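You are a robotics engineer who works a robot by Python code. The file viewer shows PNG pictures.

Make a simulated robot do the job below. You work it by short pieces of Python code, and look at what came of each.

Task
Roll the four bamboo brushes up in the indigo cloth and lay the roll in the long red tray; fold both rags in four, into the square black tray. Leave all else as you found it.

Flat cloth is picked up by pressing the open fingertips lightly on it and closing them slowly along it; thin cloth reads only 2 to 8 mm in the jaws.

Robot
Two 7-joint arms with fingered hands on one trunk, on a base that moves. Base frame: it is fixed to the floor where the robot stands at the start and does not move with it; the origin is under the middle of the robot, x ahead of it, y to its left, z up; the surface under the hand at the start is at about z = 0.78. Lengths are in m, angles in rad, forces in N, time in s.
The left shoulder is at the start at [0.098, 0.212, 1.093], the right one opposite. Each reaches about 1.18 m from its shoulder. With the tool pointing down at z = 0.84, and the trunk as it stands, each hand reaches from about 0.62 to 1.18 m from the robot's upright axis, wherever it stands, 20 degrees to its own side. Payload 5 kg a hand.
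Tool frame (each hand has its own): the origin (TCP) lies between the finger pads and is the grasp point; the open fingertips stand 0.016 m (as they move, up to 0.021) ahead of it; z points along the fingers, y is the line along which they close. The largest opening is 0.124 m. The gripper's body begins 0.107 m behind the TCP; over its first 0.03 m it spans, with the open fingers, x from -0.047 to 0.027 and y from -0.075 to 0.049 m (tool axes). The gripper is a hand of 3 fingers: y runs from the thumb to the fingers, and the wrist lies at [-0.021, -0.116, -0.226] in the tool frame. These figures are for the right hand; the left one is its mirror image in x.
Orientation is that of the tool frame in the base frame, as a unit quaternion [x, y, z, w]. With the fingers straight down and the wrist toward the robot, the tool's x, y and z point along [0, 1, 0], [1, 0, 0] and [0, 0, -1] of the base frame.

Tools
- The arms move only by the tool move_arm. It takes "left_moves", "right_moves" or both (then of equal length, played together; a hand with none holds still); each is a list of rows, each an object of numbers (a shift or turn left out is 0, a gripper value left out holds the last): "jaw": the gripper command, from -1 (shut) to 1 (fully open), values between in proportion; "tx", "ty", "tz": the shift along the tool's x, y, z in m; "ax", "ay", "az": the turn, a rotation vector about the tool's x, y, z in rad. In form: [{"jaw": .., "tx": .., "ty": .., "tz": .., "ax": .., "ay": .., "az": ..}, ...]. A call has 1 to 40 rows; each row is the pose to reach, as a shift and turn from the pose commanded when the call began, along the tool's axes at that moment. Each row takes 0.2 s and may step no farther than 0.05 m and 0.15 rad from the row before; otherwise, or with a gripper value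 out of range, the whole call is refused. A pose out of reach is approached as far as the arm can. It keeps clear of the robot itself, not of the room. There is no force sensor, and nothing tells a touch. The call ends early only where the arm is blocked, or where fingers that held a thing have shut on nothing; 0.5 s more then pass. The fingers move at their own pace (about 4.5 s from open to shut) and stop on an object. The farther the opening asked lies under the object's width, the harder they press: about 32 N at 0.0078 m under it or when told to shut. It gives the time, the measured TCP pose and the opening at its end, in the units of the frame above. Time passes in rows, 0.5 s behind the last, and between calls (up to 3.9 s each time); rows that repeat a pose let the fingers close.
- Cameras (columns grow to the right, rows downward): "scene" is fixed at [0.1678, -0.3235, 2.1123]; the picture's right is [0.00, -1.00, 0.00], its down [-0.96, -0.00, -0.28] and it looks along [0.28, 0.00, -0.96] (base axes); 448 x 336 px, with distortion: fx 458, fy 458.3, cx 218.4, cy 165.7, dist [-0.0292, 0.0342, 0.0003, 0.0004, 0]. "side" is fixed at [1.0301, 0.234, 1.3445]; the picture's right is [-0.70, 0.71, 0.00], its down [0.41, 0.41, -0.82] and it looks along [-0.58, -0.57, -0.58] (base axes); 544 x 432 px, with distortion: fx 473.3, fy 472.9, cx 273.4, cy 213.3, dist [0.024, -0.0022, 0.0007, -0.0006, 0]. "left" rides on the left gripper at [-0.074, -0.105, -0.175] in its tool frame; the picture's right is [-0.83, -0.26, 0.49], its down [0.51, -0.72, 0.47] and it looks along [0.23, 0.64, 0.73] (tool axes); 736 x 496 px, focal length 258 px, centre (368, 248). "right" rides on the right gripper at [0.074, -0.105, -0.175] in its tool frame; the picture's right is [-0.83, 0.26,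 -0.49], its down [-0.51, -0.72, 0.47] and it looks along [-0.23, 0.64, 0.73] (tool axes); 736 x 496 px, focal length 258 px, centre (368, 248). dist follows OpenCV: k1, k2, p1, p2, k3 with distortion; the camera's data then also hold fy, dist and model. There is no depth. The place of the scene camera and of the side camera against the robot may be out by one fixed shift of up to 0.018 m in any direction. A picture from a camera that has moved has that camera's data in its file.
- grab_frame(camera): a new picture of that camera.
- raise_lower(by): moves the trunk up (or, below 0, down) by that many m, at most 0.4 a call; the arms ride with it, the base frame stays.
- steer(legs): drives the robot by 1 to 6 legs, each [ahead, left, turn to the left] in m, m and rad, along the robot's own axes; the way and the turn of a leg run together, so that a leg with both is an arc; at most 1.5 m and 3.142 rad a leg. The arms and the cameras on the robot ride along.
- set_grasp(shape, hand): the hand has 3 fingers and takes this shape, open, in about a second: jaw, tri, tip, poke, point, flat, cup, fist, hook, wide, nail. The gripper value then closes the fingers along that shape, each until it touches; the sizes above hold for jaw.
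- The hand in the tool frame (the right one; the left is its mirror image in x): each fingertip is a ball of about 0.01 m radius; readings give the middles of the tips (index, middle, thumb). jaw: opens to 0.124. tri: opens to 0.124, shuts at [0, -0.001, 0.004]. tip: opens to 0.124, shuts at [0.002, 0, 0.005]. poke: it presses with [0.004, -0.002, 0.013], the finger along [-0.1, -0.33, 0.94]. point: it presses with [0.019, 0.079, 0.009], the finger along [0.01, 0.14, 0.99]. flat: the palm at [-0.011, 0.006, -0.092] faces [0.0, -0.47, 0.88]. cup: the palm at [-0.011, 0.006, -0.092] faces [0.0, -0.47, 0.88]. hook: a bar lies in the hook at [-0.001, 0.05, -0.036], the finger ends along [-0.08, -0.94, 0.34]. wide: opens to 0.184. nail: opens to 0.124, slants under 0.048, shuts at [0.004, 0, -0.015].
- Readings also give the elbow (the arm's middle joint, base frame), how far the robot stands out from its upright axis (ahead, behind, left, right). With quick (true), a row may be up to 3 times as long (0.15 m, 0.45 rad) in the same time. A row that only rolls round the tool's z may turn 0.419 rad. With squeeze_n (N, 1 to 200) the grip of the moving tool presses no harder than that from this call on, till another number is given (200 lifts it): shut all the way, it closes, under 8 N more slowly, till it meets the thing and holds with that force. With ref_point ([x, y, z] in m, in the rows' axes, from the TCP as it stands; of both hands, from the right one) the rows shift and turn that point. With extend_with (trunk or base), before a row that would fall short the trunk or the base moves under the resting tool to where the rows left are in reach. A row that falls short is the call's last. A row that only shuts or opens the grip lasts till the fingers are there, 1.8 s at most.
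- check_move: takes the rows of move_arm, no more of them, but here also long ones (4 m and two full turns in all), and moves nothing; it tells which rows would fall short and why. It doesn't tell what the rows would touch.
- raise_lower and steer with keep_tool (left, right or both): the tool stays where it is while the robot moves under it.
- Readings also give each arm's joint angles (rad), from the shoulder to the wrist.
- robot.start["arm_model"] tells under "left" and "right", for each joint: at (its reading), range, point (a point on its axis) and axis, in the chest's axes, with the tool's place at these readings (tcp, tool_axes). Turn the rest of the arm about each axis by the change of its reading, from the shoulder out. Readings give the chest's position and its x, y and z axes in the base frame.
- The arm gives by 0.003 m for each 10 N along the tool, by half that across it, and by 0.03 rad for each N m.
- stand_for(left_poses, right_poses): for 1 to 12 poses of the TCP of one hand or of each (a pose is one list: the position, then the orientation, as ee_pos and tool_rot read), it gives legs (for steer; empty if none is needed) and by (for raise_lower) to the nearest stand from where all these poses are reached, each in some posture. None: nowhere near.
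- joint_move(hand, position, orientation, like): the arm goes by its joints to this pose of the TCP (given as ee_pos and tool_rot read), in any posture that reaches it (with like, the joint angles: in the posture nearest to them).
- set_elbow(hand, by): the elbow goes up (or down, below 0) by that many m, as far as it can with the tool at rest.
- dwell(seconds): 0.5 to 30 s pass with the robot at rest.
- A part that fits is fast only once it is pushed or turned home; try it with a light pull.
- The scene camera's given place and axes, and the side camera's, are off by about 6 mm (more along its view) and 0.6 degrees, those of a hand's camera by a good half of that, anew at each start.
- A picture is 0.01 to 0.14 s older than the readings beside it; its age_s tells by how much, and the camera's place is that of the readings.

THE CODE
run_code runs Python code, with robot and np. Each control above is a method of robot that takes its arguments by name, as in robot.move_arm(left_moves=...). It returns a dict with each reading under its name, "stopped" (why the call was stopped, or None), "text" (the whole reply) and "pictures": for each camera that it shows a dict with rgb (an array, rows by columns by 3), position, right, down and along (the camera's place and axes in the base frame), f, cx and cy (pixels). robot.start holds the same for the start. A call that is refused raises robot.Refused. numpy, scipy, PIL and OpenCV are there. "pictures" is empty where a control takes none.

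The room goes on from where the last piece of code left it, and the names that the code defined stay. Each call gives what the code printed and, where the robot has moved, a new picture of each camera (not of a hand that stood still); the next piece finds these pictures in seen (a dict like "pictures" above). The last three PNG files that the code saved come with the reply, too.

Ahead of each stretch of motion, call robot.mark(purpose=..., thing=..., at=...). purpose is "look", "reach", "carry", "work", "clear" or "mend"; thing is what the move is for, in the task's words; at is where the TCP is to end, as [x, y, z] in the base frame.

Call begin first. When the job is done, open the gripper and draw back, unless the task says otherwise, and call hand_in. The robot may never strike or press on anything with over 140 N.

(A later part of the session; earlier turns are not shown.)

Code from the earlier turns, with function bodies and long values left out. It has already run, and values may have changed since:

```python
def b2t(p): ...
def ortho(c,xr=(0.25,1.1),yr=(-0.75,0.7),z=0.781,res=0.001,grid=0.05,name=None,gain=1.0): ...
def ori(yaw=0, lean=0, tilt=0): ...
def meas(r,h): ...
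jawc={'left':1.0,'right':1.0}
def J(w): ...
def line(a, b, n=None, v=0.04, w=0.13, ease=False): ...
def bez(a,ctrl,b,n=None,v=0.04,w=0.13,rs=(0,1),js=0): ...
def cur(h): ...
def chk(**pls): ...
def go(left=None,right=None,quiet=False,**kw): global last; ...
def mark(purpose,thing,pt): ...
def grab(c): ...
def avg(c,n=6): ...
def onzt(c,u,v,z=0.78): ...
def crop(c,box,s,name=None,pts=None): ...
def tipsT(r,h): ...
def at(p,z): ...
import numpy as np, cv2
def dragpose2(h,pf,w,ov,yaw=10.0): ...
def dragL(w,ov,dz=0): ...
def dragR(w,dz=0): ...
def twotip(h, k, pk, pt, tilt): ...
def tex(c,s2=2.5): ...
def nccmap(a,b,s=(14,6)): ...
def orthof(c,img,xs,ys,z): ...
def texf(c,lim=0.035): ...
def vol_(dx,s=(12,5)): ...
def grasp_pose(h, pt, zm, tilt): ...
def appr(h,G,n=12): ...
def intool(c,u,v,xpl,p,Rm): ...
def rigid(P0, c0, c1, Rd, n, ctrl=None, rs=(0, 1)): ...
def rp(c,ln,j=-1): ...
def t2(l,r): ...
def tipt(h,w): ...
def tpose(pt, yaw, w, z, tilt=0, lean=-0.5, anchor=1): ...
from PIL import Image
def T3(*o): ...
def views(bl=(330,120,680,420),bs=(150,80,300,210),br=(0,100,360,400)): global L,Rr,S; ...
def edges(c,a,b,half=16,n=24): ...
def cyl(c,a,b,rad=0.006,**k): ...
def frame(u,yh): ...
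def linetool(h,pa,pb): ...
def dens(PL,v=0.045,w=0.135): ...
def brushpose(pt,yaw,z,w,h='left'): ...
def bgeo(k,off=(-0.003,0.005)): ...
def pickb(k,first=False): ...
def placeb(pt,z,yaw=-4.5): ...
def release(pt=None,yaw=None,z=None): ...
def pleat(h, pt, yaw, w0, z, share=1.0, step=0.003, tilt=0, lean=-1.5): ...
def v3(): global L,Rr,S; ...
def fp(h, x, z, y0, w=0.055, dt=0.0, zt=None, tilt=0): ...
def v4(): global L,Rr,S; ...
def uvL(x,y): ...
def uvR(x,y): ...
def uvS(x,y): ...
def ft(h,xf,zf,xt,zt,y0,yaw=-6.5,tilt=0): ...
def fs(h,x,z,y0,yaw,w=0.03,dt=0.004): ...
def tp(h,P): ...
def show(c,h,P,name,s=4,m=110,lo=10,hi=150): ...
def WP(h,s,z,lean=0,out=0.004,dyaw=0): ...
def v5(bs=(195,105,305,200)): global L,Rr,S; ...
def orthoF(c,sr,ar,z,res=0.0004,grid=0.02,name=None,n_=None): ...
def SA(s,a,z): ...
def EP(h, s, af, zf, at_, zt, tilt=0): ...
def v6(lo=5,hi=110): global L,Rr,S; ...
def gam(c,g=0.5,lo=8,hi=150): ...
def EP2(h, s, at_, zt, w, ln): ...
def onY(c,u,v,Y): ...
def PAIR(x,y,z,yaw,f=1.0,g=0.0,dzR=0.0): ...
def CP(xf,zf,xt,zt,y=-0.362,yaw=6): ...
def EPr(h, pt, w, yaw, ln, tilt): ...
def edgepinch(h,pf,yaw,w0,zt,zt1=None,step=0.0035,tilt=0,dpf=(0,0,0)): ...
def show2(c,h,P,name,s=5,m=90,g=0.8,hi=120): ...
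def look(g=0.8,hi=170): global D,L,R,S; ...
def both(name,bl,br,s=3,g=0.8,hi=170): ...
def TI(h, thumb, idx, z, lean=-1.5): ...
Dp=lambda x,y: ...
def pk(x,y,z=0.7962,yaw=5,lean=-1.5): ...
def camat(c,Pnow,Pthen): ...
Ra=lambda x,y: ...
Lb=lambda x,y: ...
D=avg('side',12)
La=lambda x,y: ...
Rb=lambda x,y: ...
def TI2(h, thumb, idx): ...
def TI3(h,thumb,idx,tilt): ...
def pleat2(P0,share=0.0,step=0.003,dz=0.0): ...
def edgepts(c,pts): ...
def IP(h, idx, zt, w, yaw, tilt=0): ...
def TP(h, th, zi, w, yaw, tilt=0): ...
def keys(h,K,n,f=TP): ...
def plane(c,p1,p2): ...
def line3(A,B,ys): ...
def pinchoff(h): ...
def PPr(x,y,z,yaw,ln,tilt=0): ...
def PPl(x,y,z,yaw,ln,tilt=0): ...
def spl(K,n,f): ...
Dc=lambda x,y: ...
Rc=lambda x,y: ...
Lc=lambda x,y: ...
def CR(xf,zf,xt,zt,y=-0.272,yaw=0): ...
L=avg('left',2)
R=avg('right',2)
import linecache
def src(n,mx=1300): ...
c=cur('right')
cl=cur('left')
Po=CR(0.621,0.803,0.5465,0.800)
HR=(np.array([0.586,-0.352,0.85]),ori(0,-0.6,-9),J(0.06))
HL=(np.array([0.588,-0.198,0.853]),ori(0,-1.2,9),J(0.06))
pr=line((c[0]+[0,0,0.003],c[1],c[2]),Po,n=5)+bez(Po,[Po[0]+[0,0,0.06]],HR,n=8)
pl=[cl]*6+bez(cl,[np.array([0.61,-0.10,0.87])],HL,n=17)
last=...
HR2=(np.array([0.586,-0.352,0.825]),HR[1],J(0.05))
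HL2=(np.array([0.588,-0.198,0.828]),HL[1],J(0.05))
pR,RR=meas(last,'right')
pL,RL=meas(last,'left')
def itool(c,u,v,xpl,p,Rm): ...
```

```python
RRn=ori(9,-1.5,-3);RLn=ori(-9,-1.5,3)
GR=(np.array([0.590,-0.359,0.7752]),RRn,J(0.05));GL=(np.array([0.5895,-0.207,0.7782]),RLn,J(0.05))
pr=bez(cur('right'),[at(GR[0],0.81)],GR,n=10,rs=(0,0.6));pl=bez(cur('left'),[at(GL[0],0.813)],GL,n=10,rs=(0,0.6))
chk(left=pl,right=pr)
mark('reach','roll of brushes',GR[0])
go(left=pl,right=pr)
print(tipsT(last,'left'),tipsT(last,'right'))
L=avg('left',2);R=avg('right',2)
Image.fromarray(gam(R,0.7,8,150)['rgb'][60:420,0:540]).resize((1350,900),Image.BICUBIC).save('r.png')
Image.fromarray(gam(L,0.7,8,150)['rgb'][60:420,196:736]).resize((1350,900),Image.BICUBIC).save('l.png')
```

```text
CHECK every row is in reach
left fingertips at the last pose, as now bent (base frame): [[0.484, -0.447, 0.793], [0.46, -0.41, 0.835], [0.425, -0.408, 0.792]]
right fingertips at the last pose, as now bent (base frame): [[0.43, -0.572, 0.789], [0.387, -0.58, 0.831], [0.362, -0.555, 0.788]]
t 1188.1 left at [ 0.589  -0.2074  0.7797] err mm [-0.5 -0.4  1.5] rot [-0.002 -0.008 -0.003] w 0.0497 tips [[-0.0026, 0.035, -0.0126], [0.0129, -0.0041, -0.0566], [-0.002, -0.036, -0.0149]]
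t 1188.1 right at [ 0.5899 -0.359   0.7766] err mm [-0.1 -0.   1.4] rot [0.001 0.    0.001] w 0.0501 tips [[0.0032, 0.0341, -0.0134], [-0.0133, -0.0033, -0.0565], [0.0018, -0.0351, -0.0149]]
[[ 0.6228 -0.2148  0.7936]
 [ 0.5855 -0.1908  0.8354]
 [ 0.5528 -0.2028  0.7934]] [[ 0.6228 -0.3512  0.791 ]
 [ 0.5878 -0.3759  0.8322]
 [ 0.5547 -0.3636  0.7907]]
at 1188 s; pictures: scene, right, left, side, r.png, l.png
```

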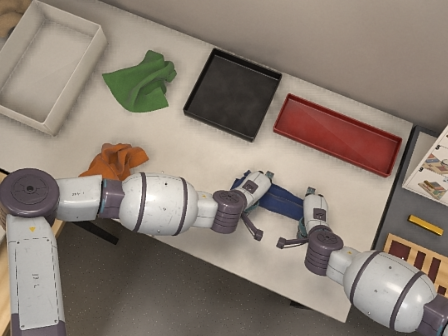

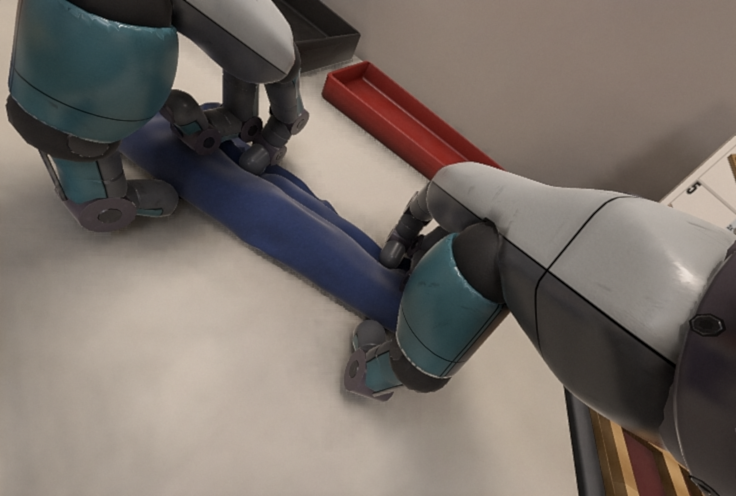

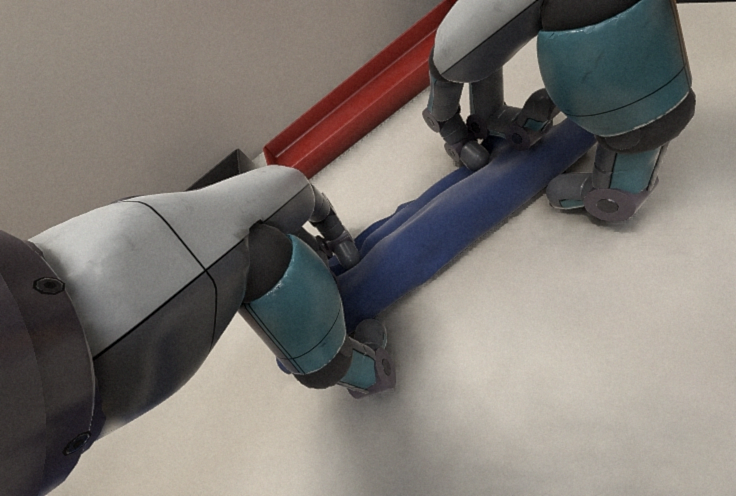

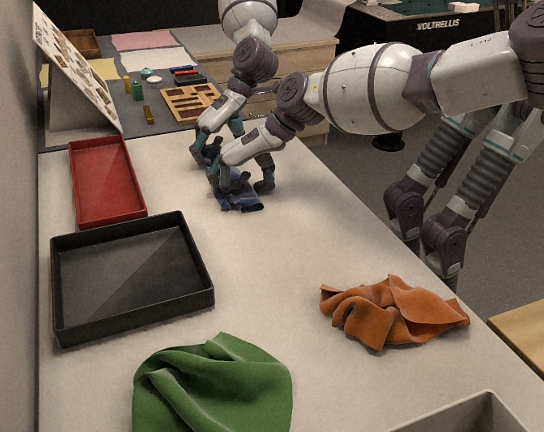

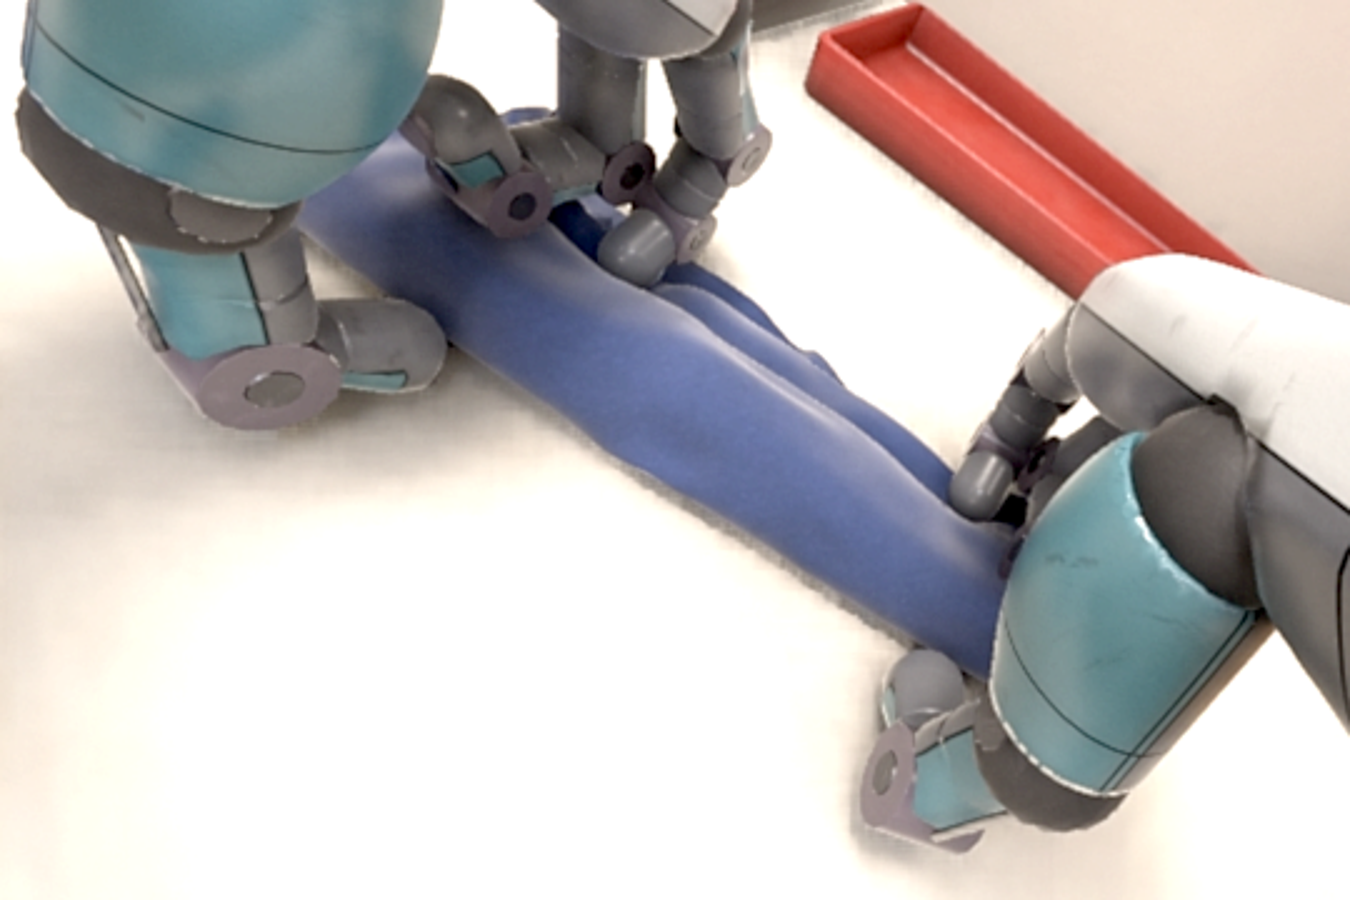

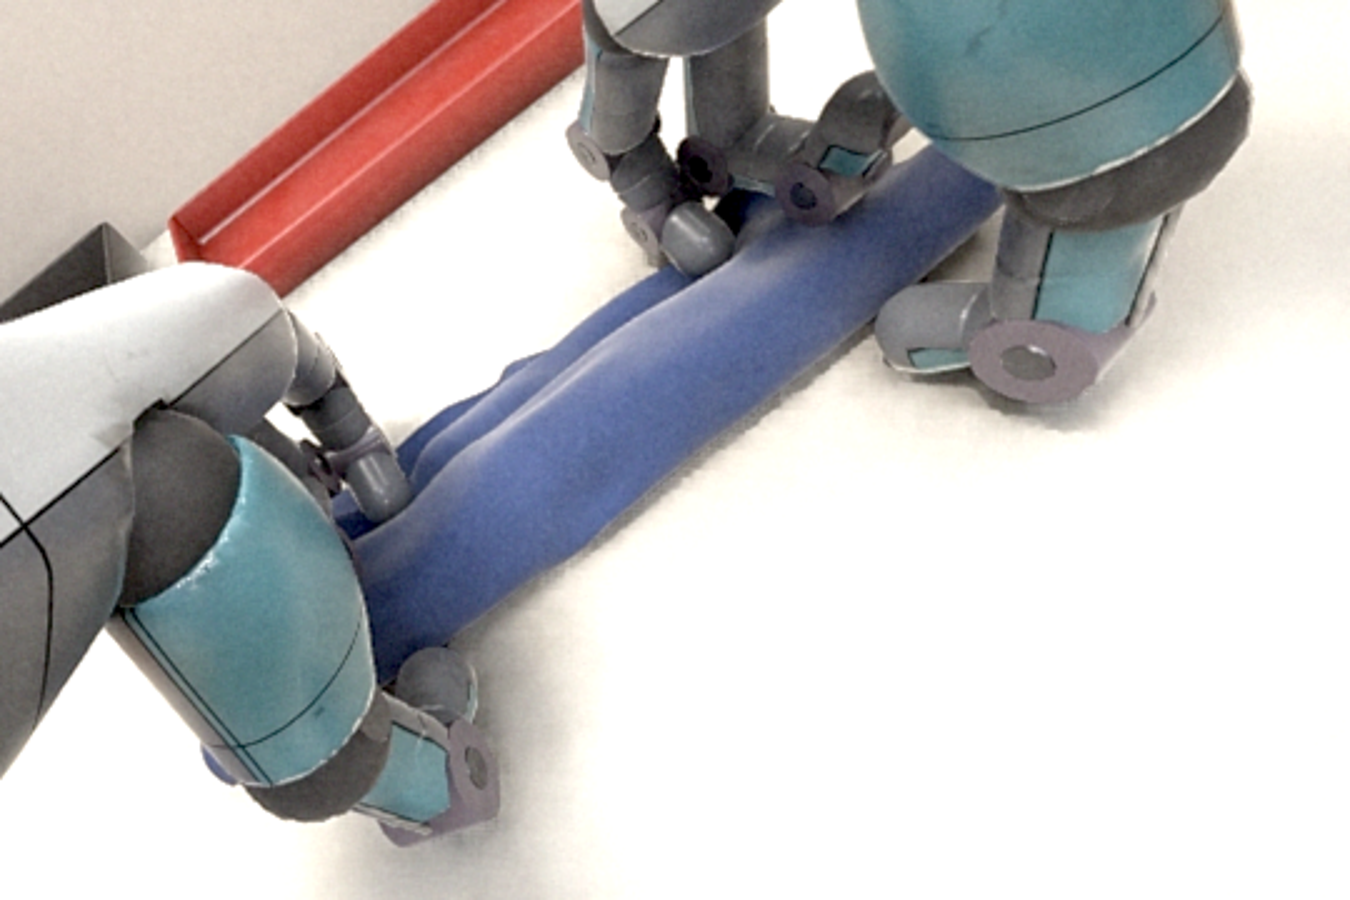

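```python
gl=cur('left');gr=cur('right')
def upd(dz,w,n=1): return dict(left=[(gl[0]+[0,0,dz],gl[1],J(w))]*n,right=[(gr[0]+[0,0,dz],gr[1],J(w))]*n)
def cat(*ds): return {h:sum([d[h] for d in ds],[]) for h in ds[0]}
go(**cat(*[upd(0.0005,w) for w in np.linspace(0.046,0.018,8)],upd(0.0005,0.018,3)),squeeze_n=5)
print(tipsT(last,'left'),tipsT(last,'right'))
mark('carry','roll of brushes',[0.862,-0.435,0.79])
go(**cat(upd(0.0015,0.018),upd(0.0025,0.018),upd(0.0035,0.018),upd(0.0045,0.018),upd(0.0055,0.018),upd(0.0065,0.018,2)),squeeze_n=5)
print(tipsT(last,'left'),tipsT(last,'right'))
L=grab('left');R=grab('right');D=grab('side')
Image.fromarray(gam(R,0.7,8,150)['rgb'][60:420,0:540]).resize((1350,900),Image.BICUBIC).save('r.png')
Image.fromarray(gam(L,0.7,8,150)['rgb'][60:420,196:736]).resize((1350,900),Image.BICUBIC).save('l.png')
crop(gam(D,0.7,8,160),(180,115,295,225),9,'d.png');
```

```text
t 1192.2 left at [ 0.589  -0.2074  0.7795] err mm [-0.5 -0.4  0.8] rot [-0.002 -0.008 -0.003] w 0.0277 tips [[-0.0052, 0.022, -0.0147], [0.0128, -0.0035, -0.0685], [-0.0031, -0.0236, -0.0171]]
t 1192.2 right at [ 0.5896 -0.3591  0.776 ] err mm [-0.4 -0.1  0.3] rot [ 0.001  0.    -0.   ] w 0.0267 tips [[0.0045, 0.0227, -0.0147], [-0.0133, -0.0044, -0.0689], [0.0035, -0.0225, -0.0175]]
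[[ 0.6095 -0.2152  0.7952]
 [ 0.5858 -0.1903  0.8471]
 [ 0.5648 -0.2058  0.7959]] [[ 0.6111 -0.352   0.7915]
 [ 0.5862 -0.3769  0.844 ]
 [ 0.5666 -0.3602  0.7931]]
t 1195.0 left at [ 0.589  -0.2072  0.7855] err mm [-0.5 -0.2  0.8] rot [-0.002 -0.008 -0.003] w 0.0202 tips [[-0.0053, 0.0187, -0.0157], [0.0124, -0.0047, -0.0646], [-0.0031, -0.0213, -0.0158]]
t 1195.0 right at [ 0.5897 -0.3592  0.7824] err mm [-0.3 -0.2  0.7] rot [ 0.004  0.001 -0.   ] w 0.0172 tips [[0.0052, 0.0186, -0.016], [-0.0132, -0.0041, -0.0651], [0.0029, -0.0195, -0.0165]]
[[ 0.6062 -0.2145  0.8021]
 [ 0.5847 -0.1905  0.8491]
 [ 0.5671 -0.206   0.8007]] [[ 0.6069 -0.3522  0.7991]
 [ 0.5866 -0.3768  0.8465]
 [ 0.5697 -0.3604  0.7985]]
at 1196 s; pictures: scene, right, left, side, r.png, l.png, d.png
```

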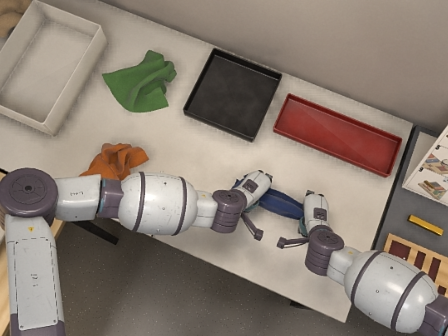

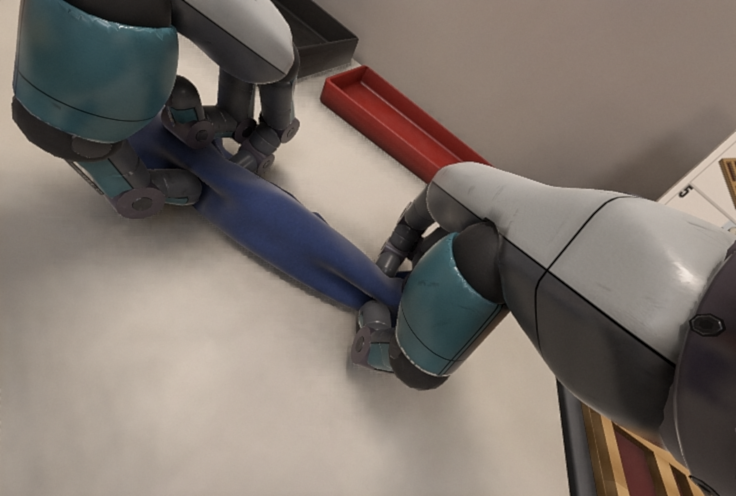

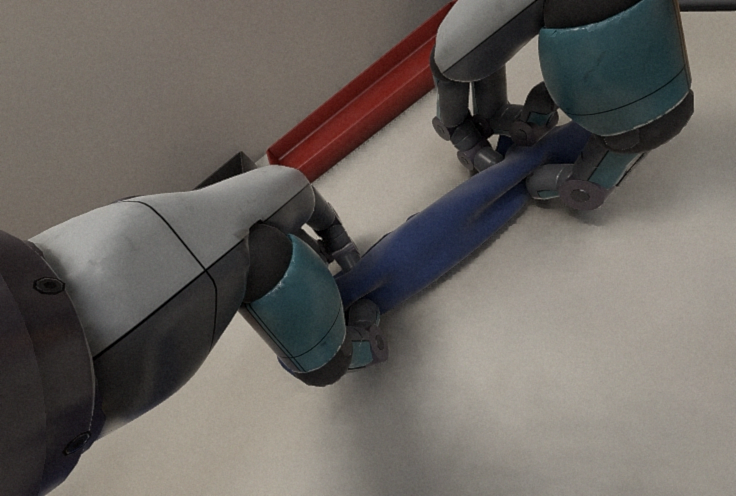

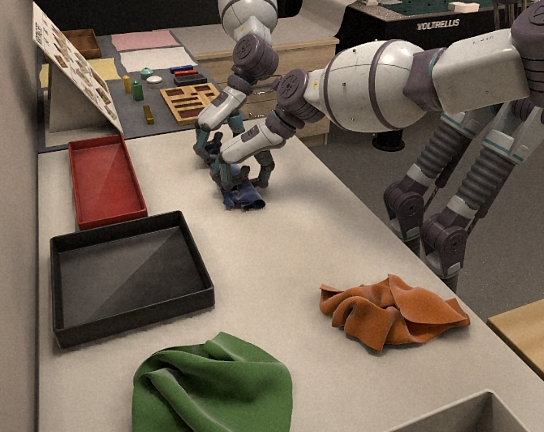

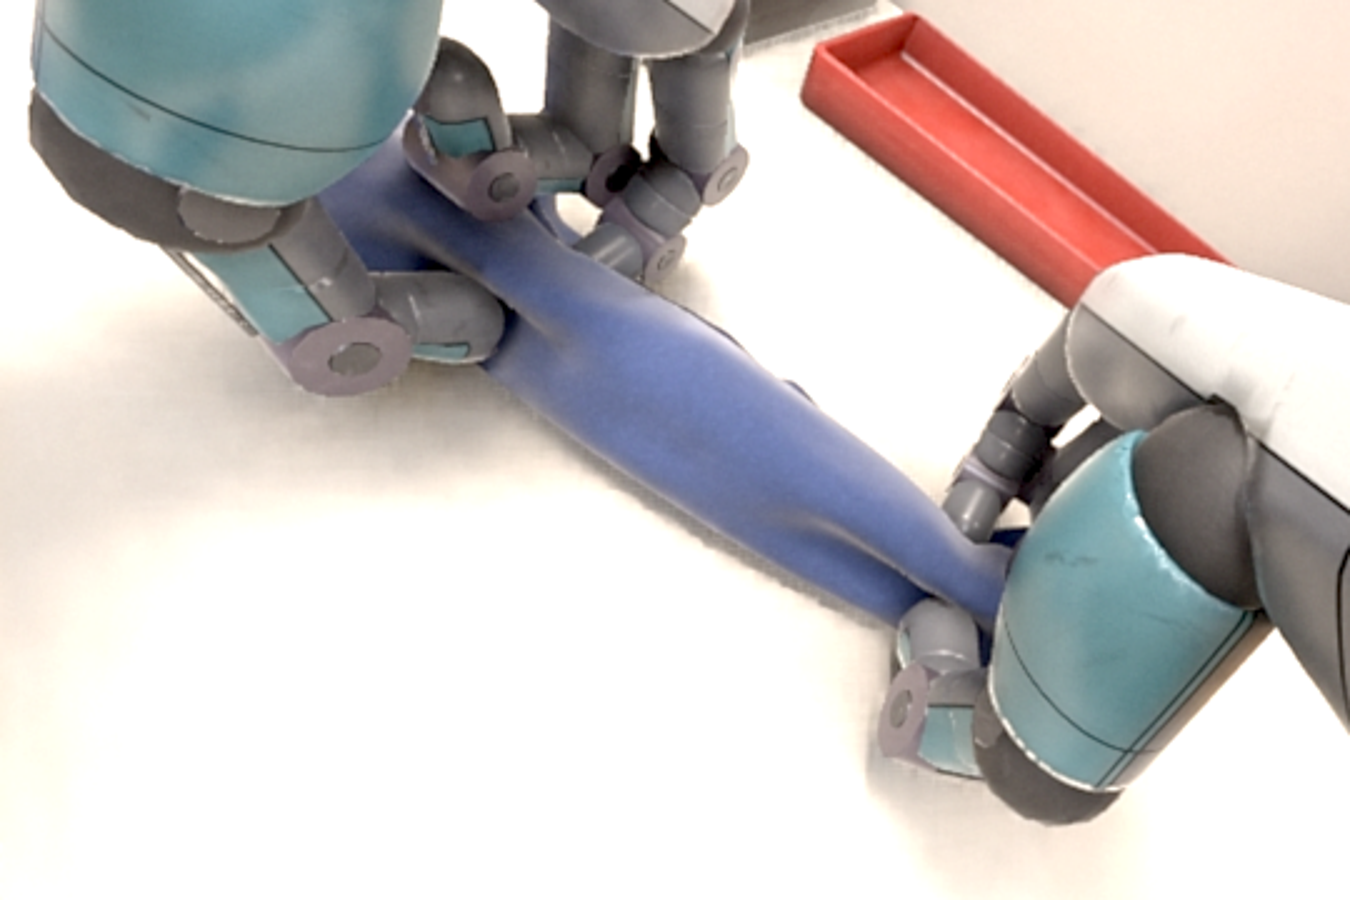

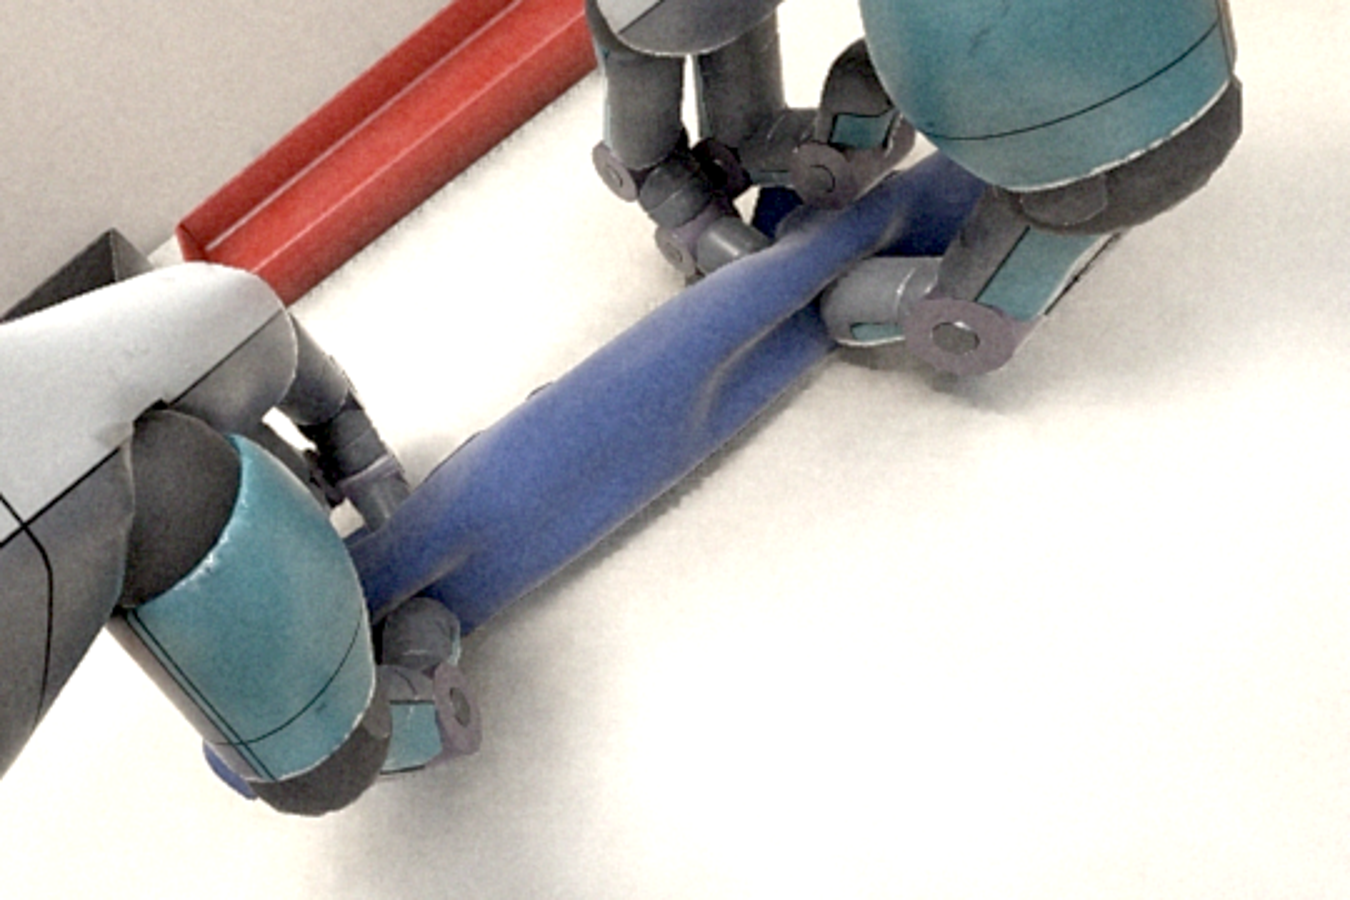

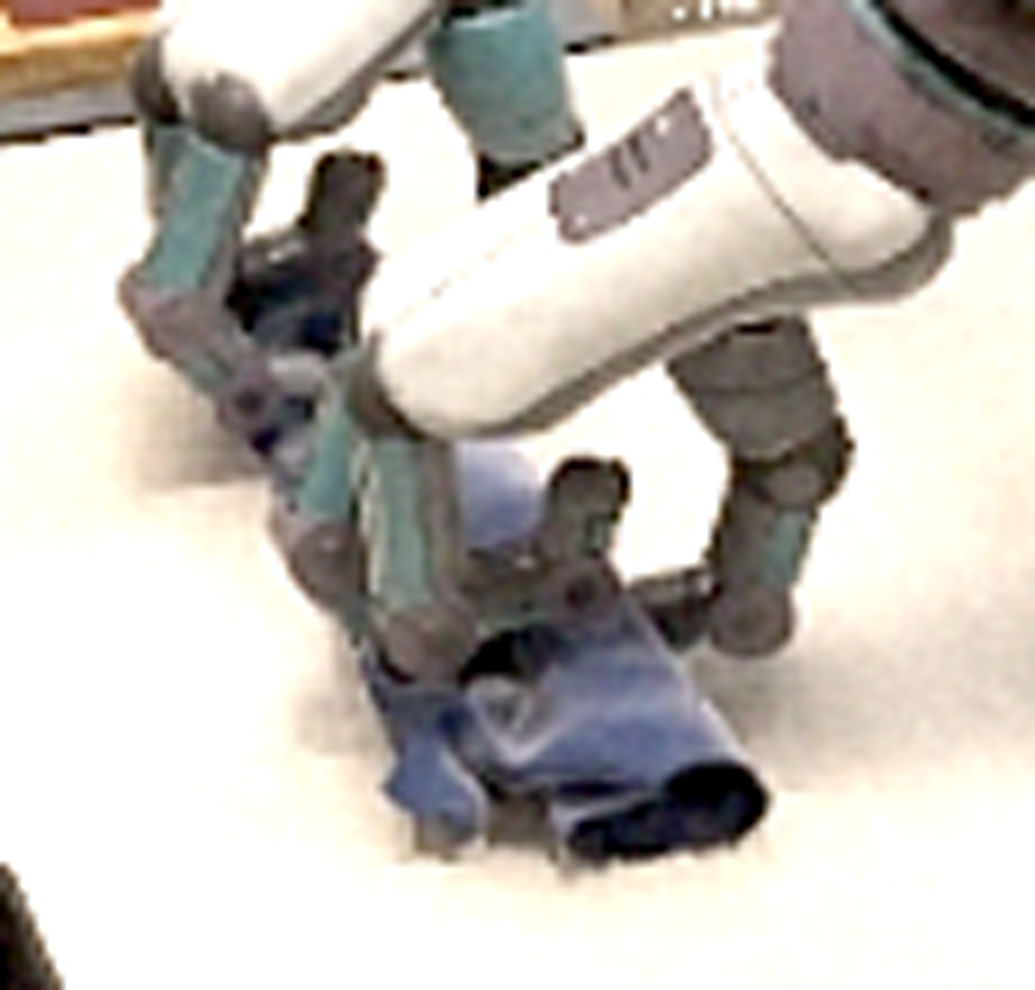

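```python
go(**cat(upd(0.0055,0.018),*[upd(0.0055,0.0)]*4),squeeze_n=10)
print(tipsT(last,'left'),tipsT(last,'right'))
L=grab('left');R=grab('right');D=grab('side')
Image.fromarray(gam(R,0.7,8,150)['rgb'][60:420,0:540]).resize((1350,900),Image.BICUBIC).save('r.png')
Image.fromarray(gam(L,0.7,8,150)['rgb'][60:420,196:736]).resize((1350,900),Image.BICUBIC).save('l.png')
crop(gam(D,0.7,8,160),(180,115,295,225),9,'d.png');
```

```text
t 1201.6 left at [ 0.5886 -0.2079  0.7868] err mm [-0.9 -0.9  3.1] rot [-0.005 -0.012 -0.003] w 0.015 tips [[-0.0054, 0.0152, -0.0155], [0.0124, -0.0033, -0.067], [-0.0032, -0.0186, -0.0173]]
t 1201.6 right at [ 0.5896 -0.3587  0.7833] err mm [-0.4  0.3  2.6] rot [ 0.004 -0.002 -0.   ] w 0.0137 tips [[0.0061, 0.0148, -0.0172], [-0.013, -0.0029, -0.0711], [0.0025, -0.0184, -0.0165]]
[[ 0.6023 -0.2147  0.8031]
 [ 0.5854 -0.1911  0.8528]
 [ 0.5693 -0.2071  0.8035]] [[ 0.603  -0.3514  0.8012]
 [ 0.5875 -0.3762  0.8534]
 [ 0.5708 -0.3601  0.7994]]
at 1202 s; pictures: scene, right, left, side, r.png, l.png, d.png
```

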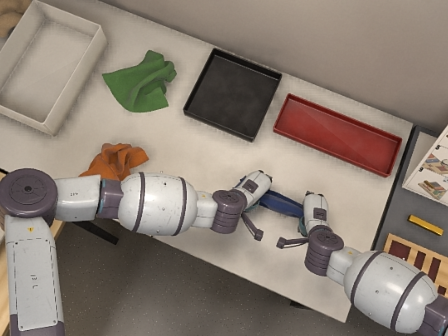

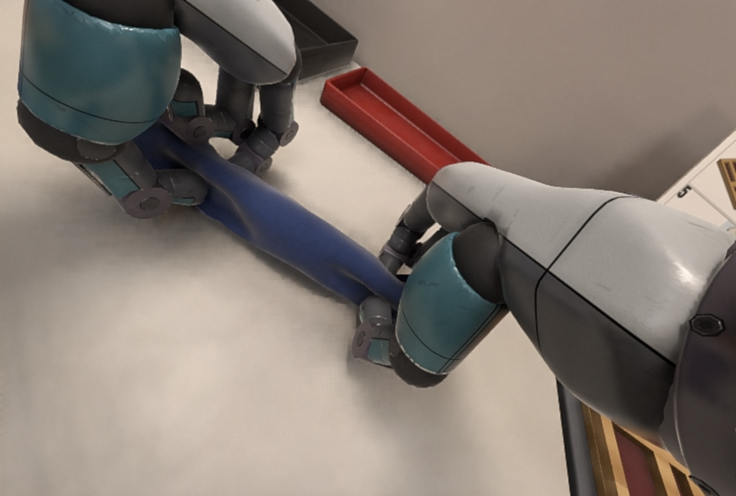

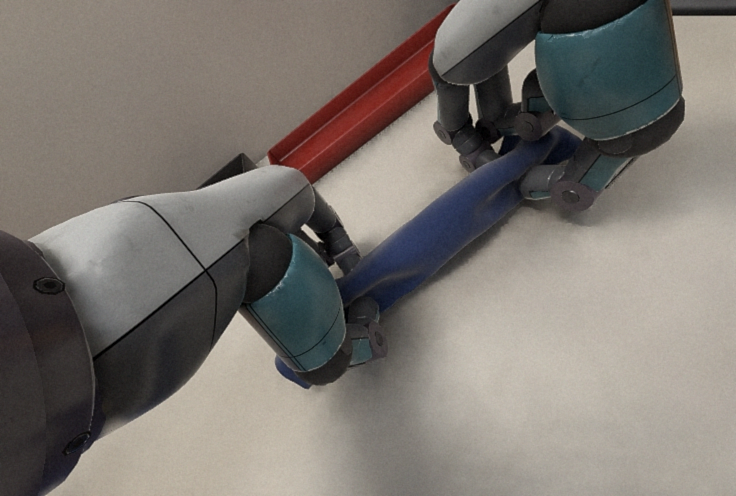

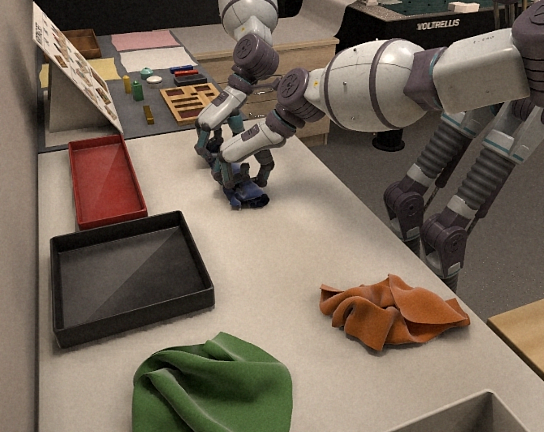

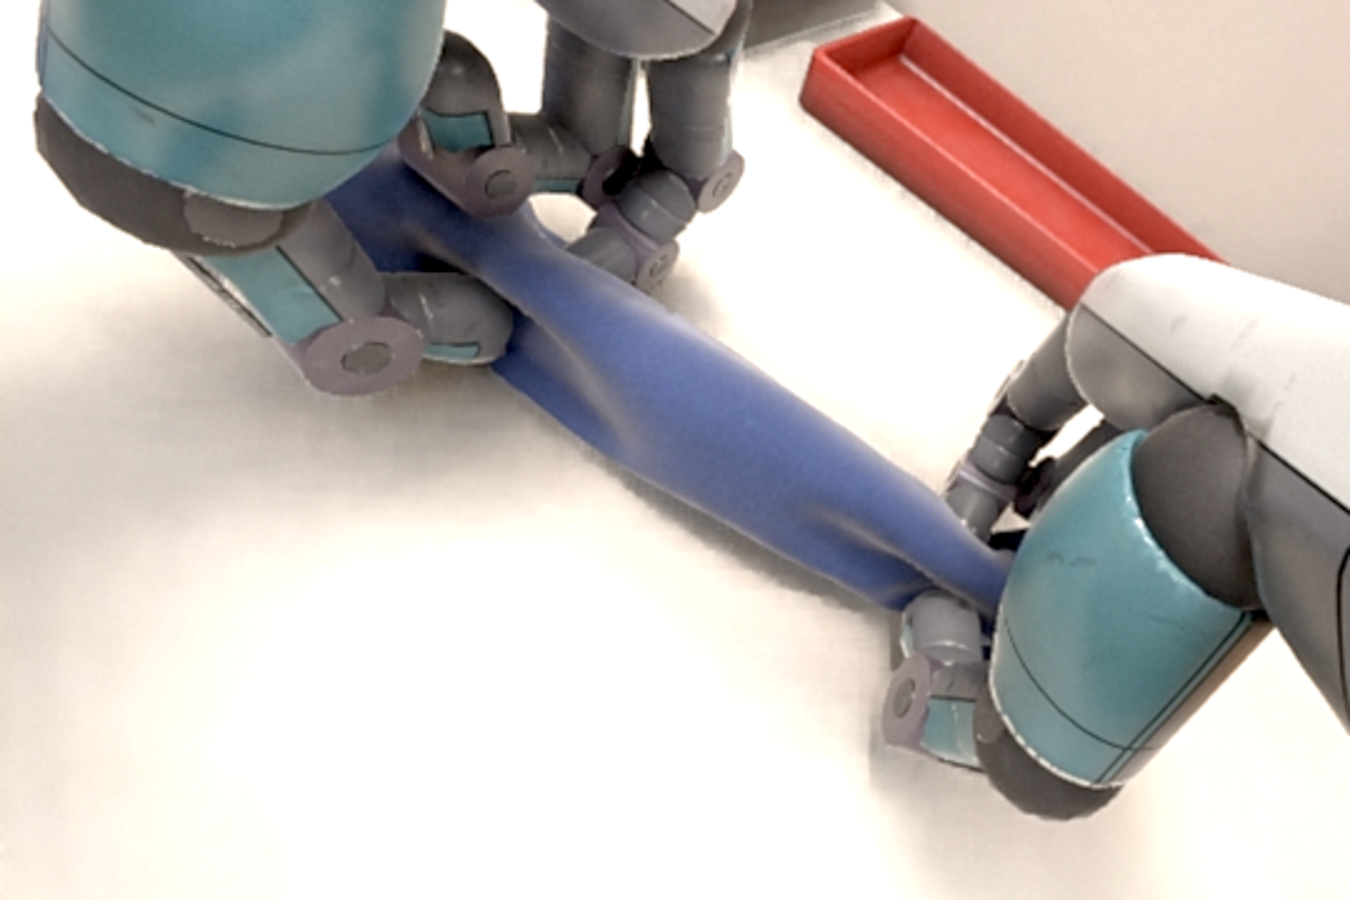

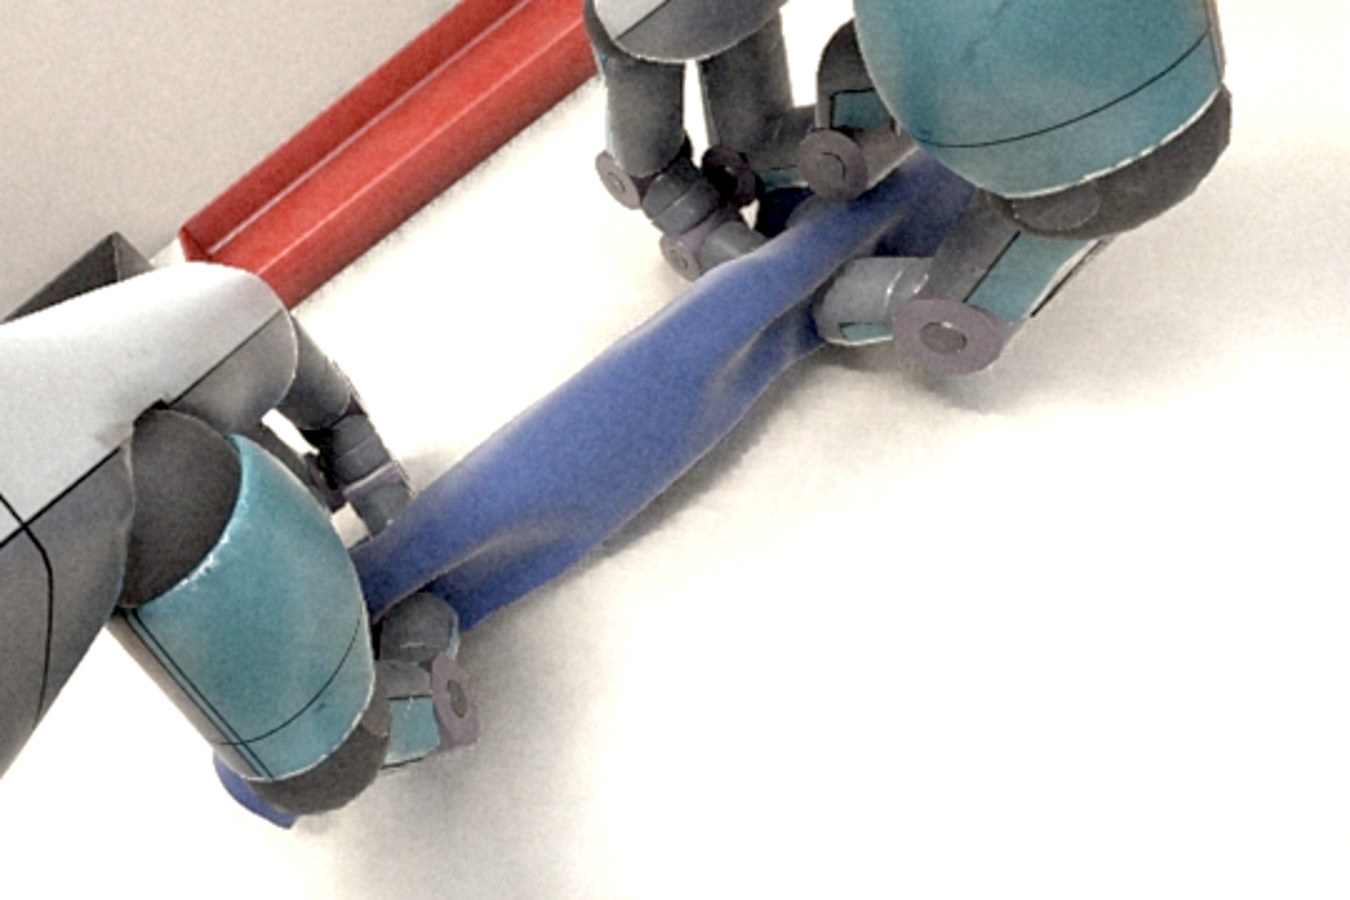

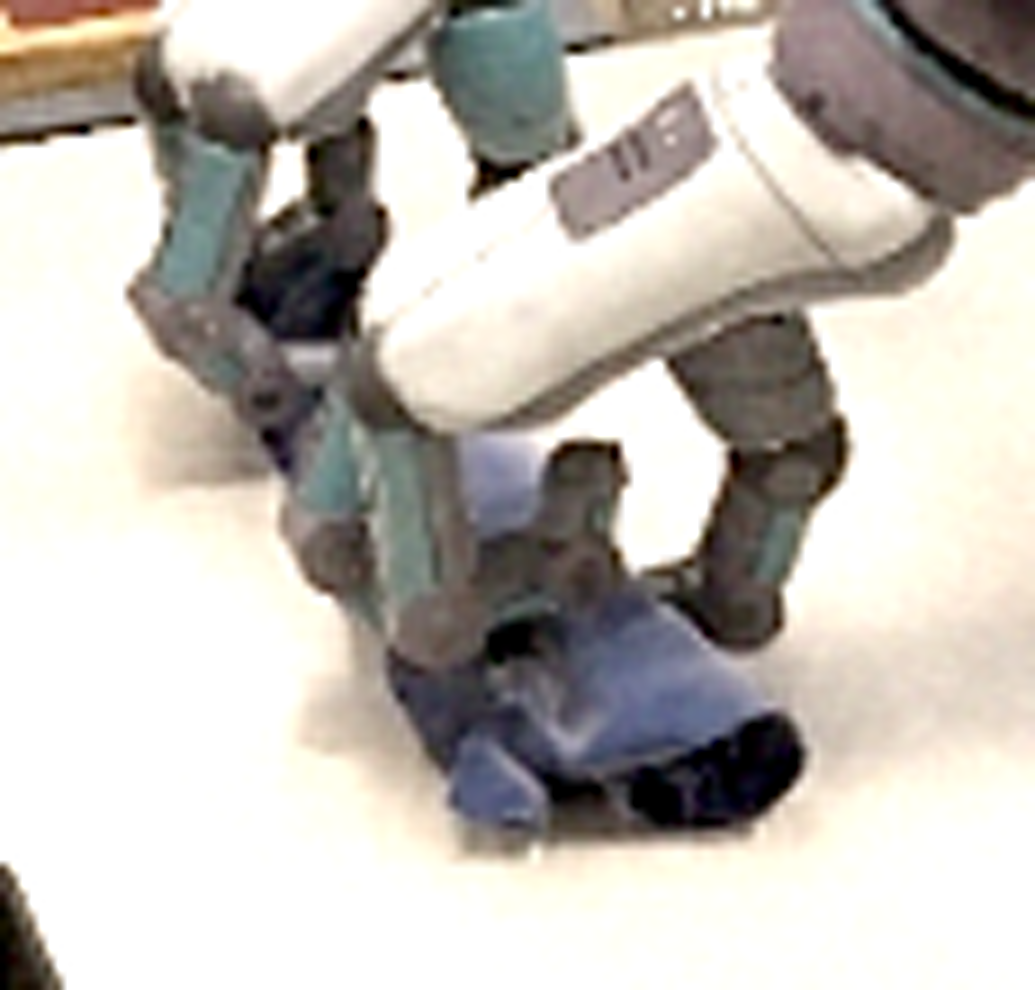

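```python
go(**cat(*[upd(z,0.0) for z in (0.007,0.009,0.011,0.014,0.018,0.023,0.028)]),squeeze_n=8)
print(tipsT(last,'left'),tipsT(last,'right'))
L=grab('left');R=grab('right');D=grab('side');S=grab('scene')
Image.fromarray(gam(R,0.7,8,150)['rgb'][60:420,0:540]).resize((1350,900),Image.BICUBIC).save('r.png')
Image.fromarray(gam(L,0.7,8,150)['rgb'][60:420,196:736]).resize((1350,900),Image.BICUBIC).save('l.png')
crop(gam(D,0.7,8,160),(180,115,295,225),9,'d.png');
```

```text
t 1208.6 left at [ 0.5889 -0.2073  0.8058] err mm [-0.6 -0.3 -0.4] rot [-0.002 -0.008 -0.   ] w 0.0111 tips [[-0.0065, 0.0152, -0.0148], [0.0129, -0.0025, -0.07], [-0.0046, -0.0166, -0.0161]]
t 1208.6 right at [ 0.5904 -0.3587  0.8038] err mm [0.4 0.3 0.6] rot [ 0.001  0.    -0.003] w 0.0111 tips [[0.0048, 0.0147, -0.0149], [-0.013, -0.0029, -0.0711], [0.0046, -0.0174, -0.0174]]
[[ 0.6025 -0.2152  0.8214]
 [ 0.5867 -0.1901  0.8749]
 [ 0.5714 -0.2083  0.8215]] [[ 0.6039 -0.3525  0.8193]
 [ 0.5883 -0.376   0.874 ]
 [ 0.5722 -0.3578  0.821 ]]
at 1209 s; pictures: scene, right, left, side, r.png, l.png, d.png
```

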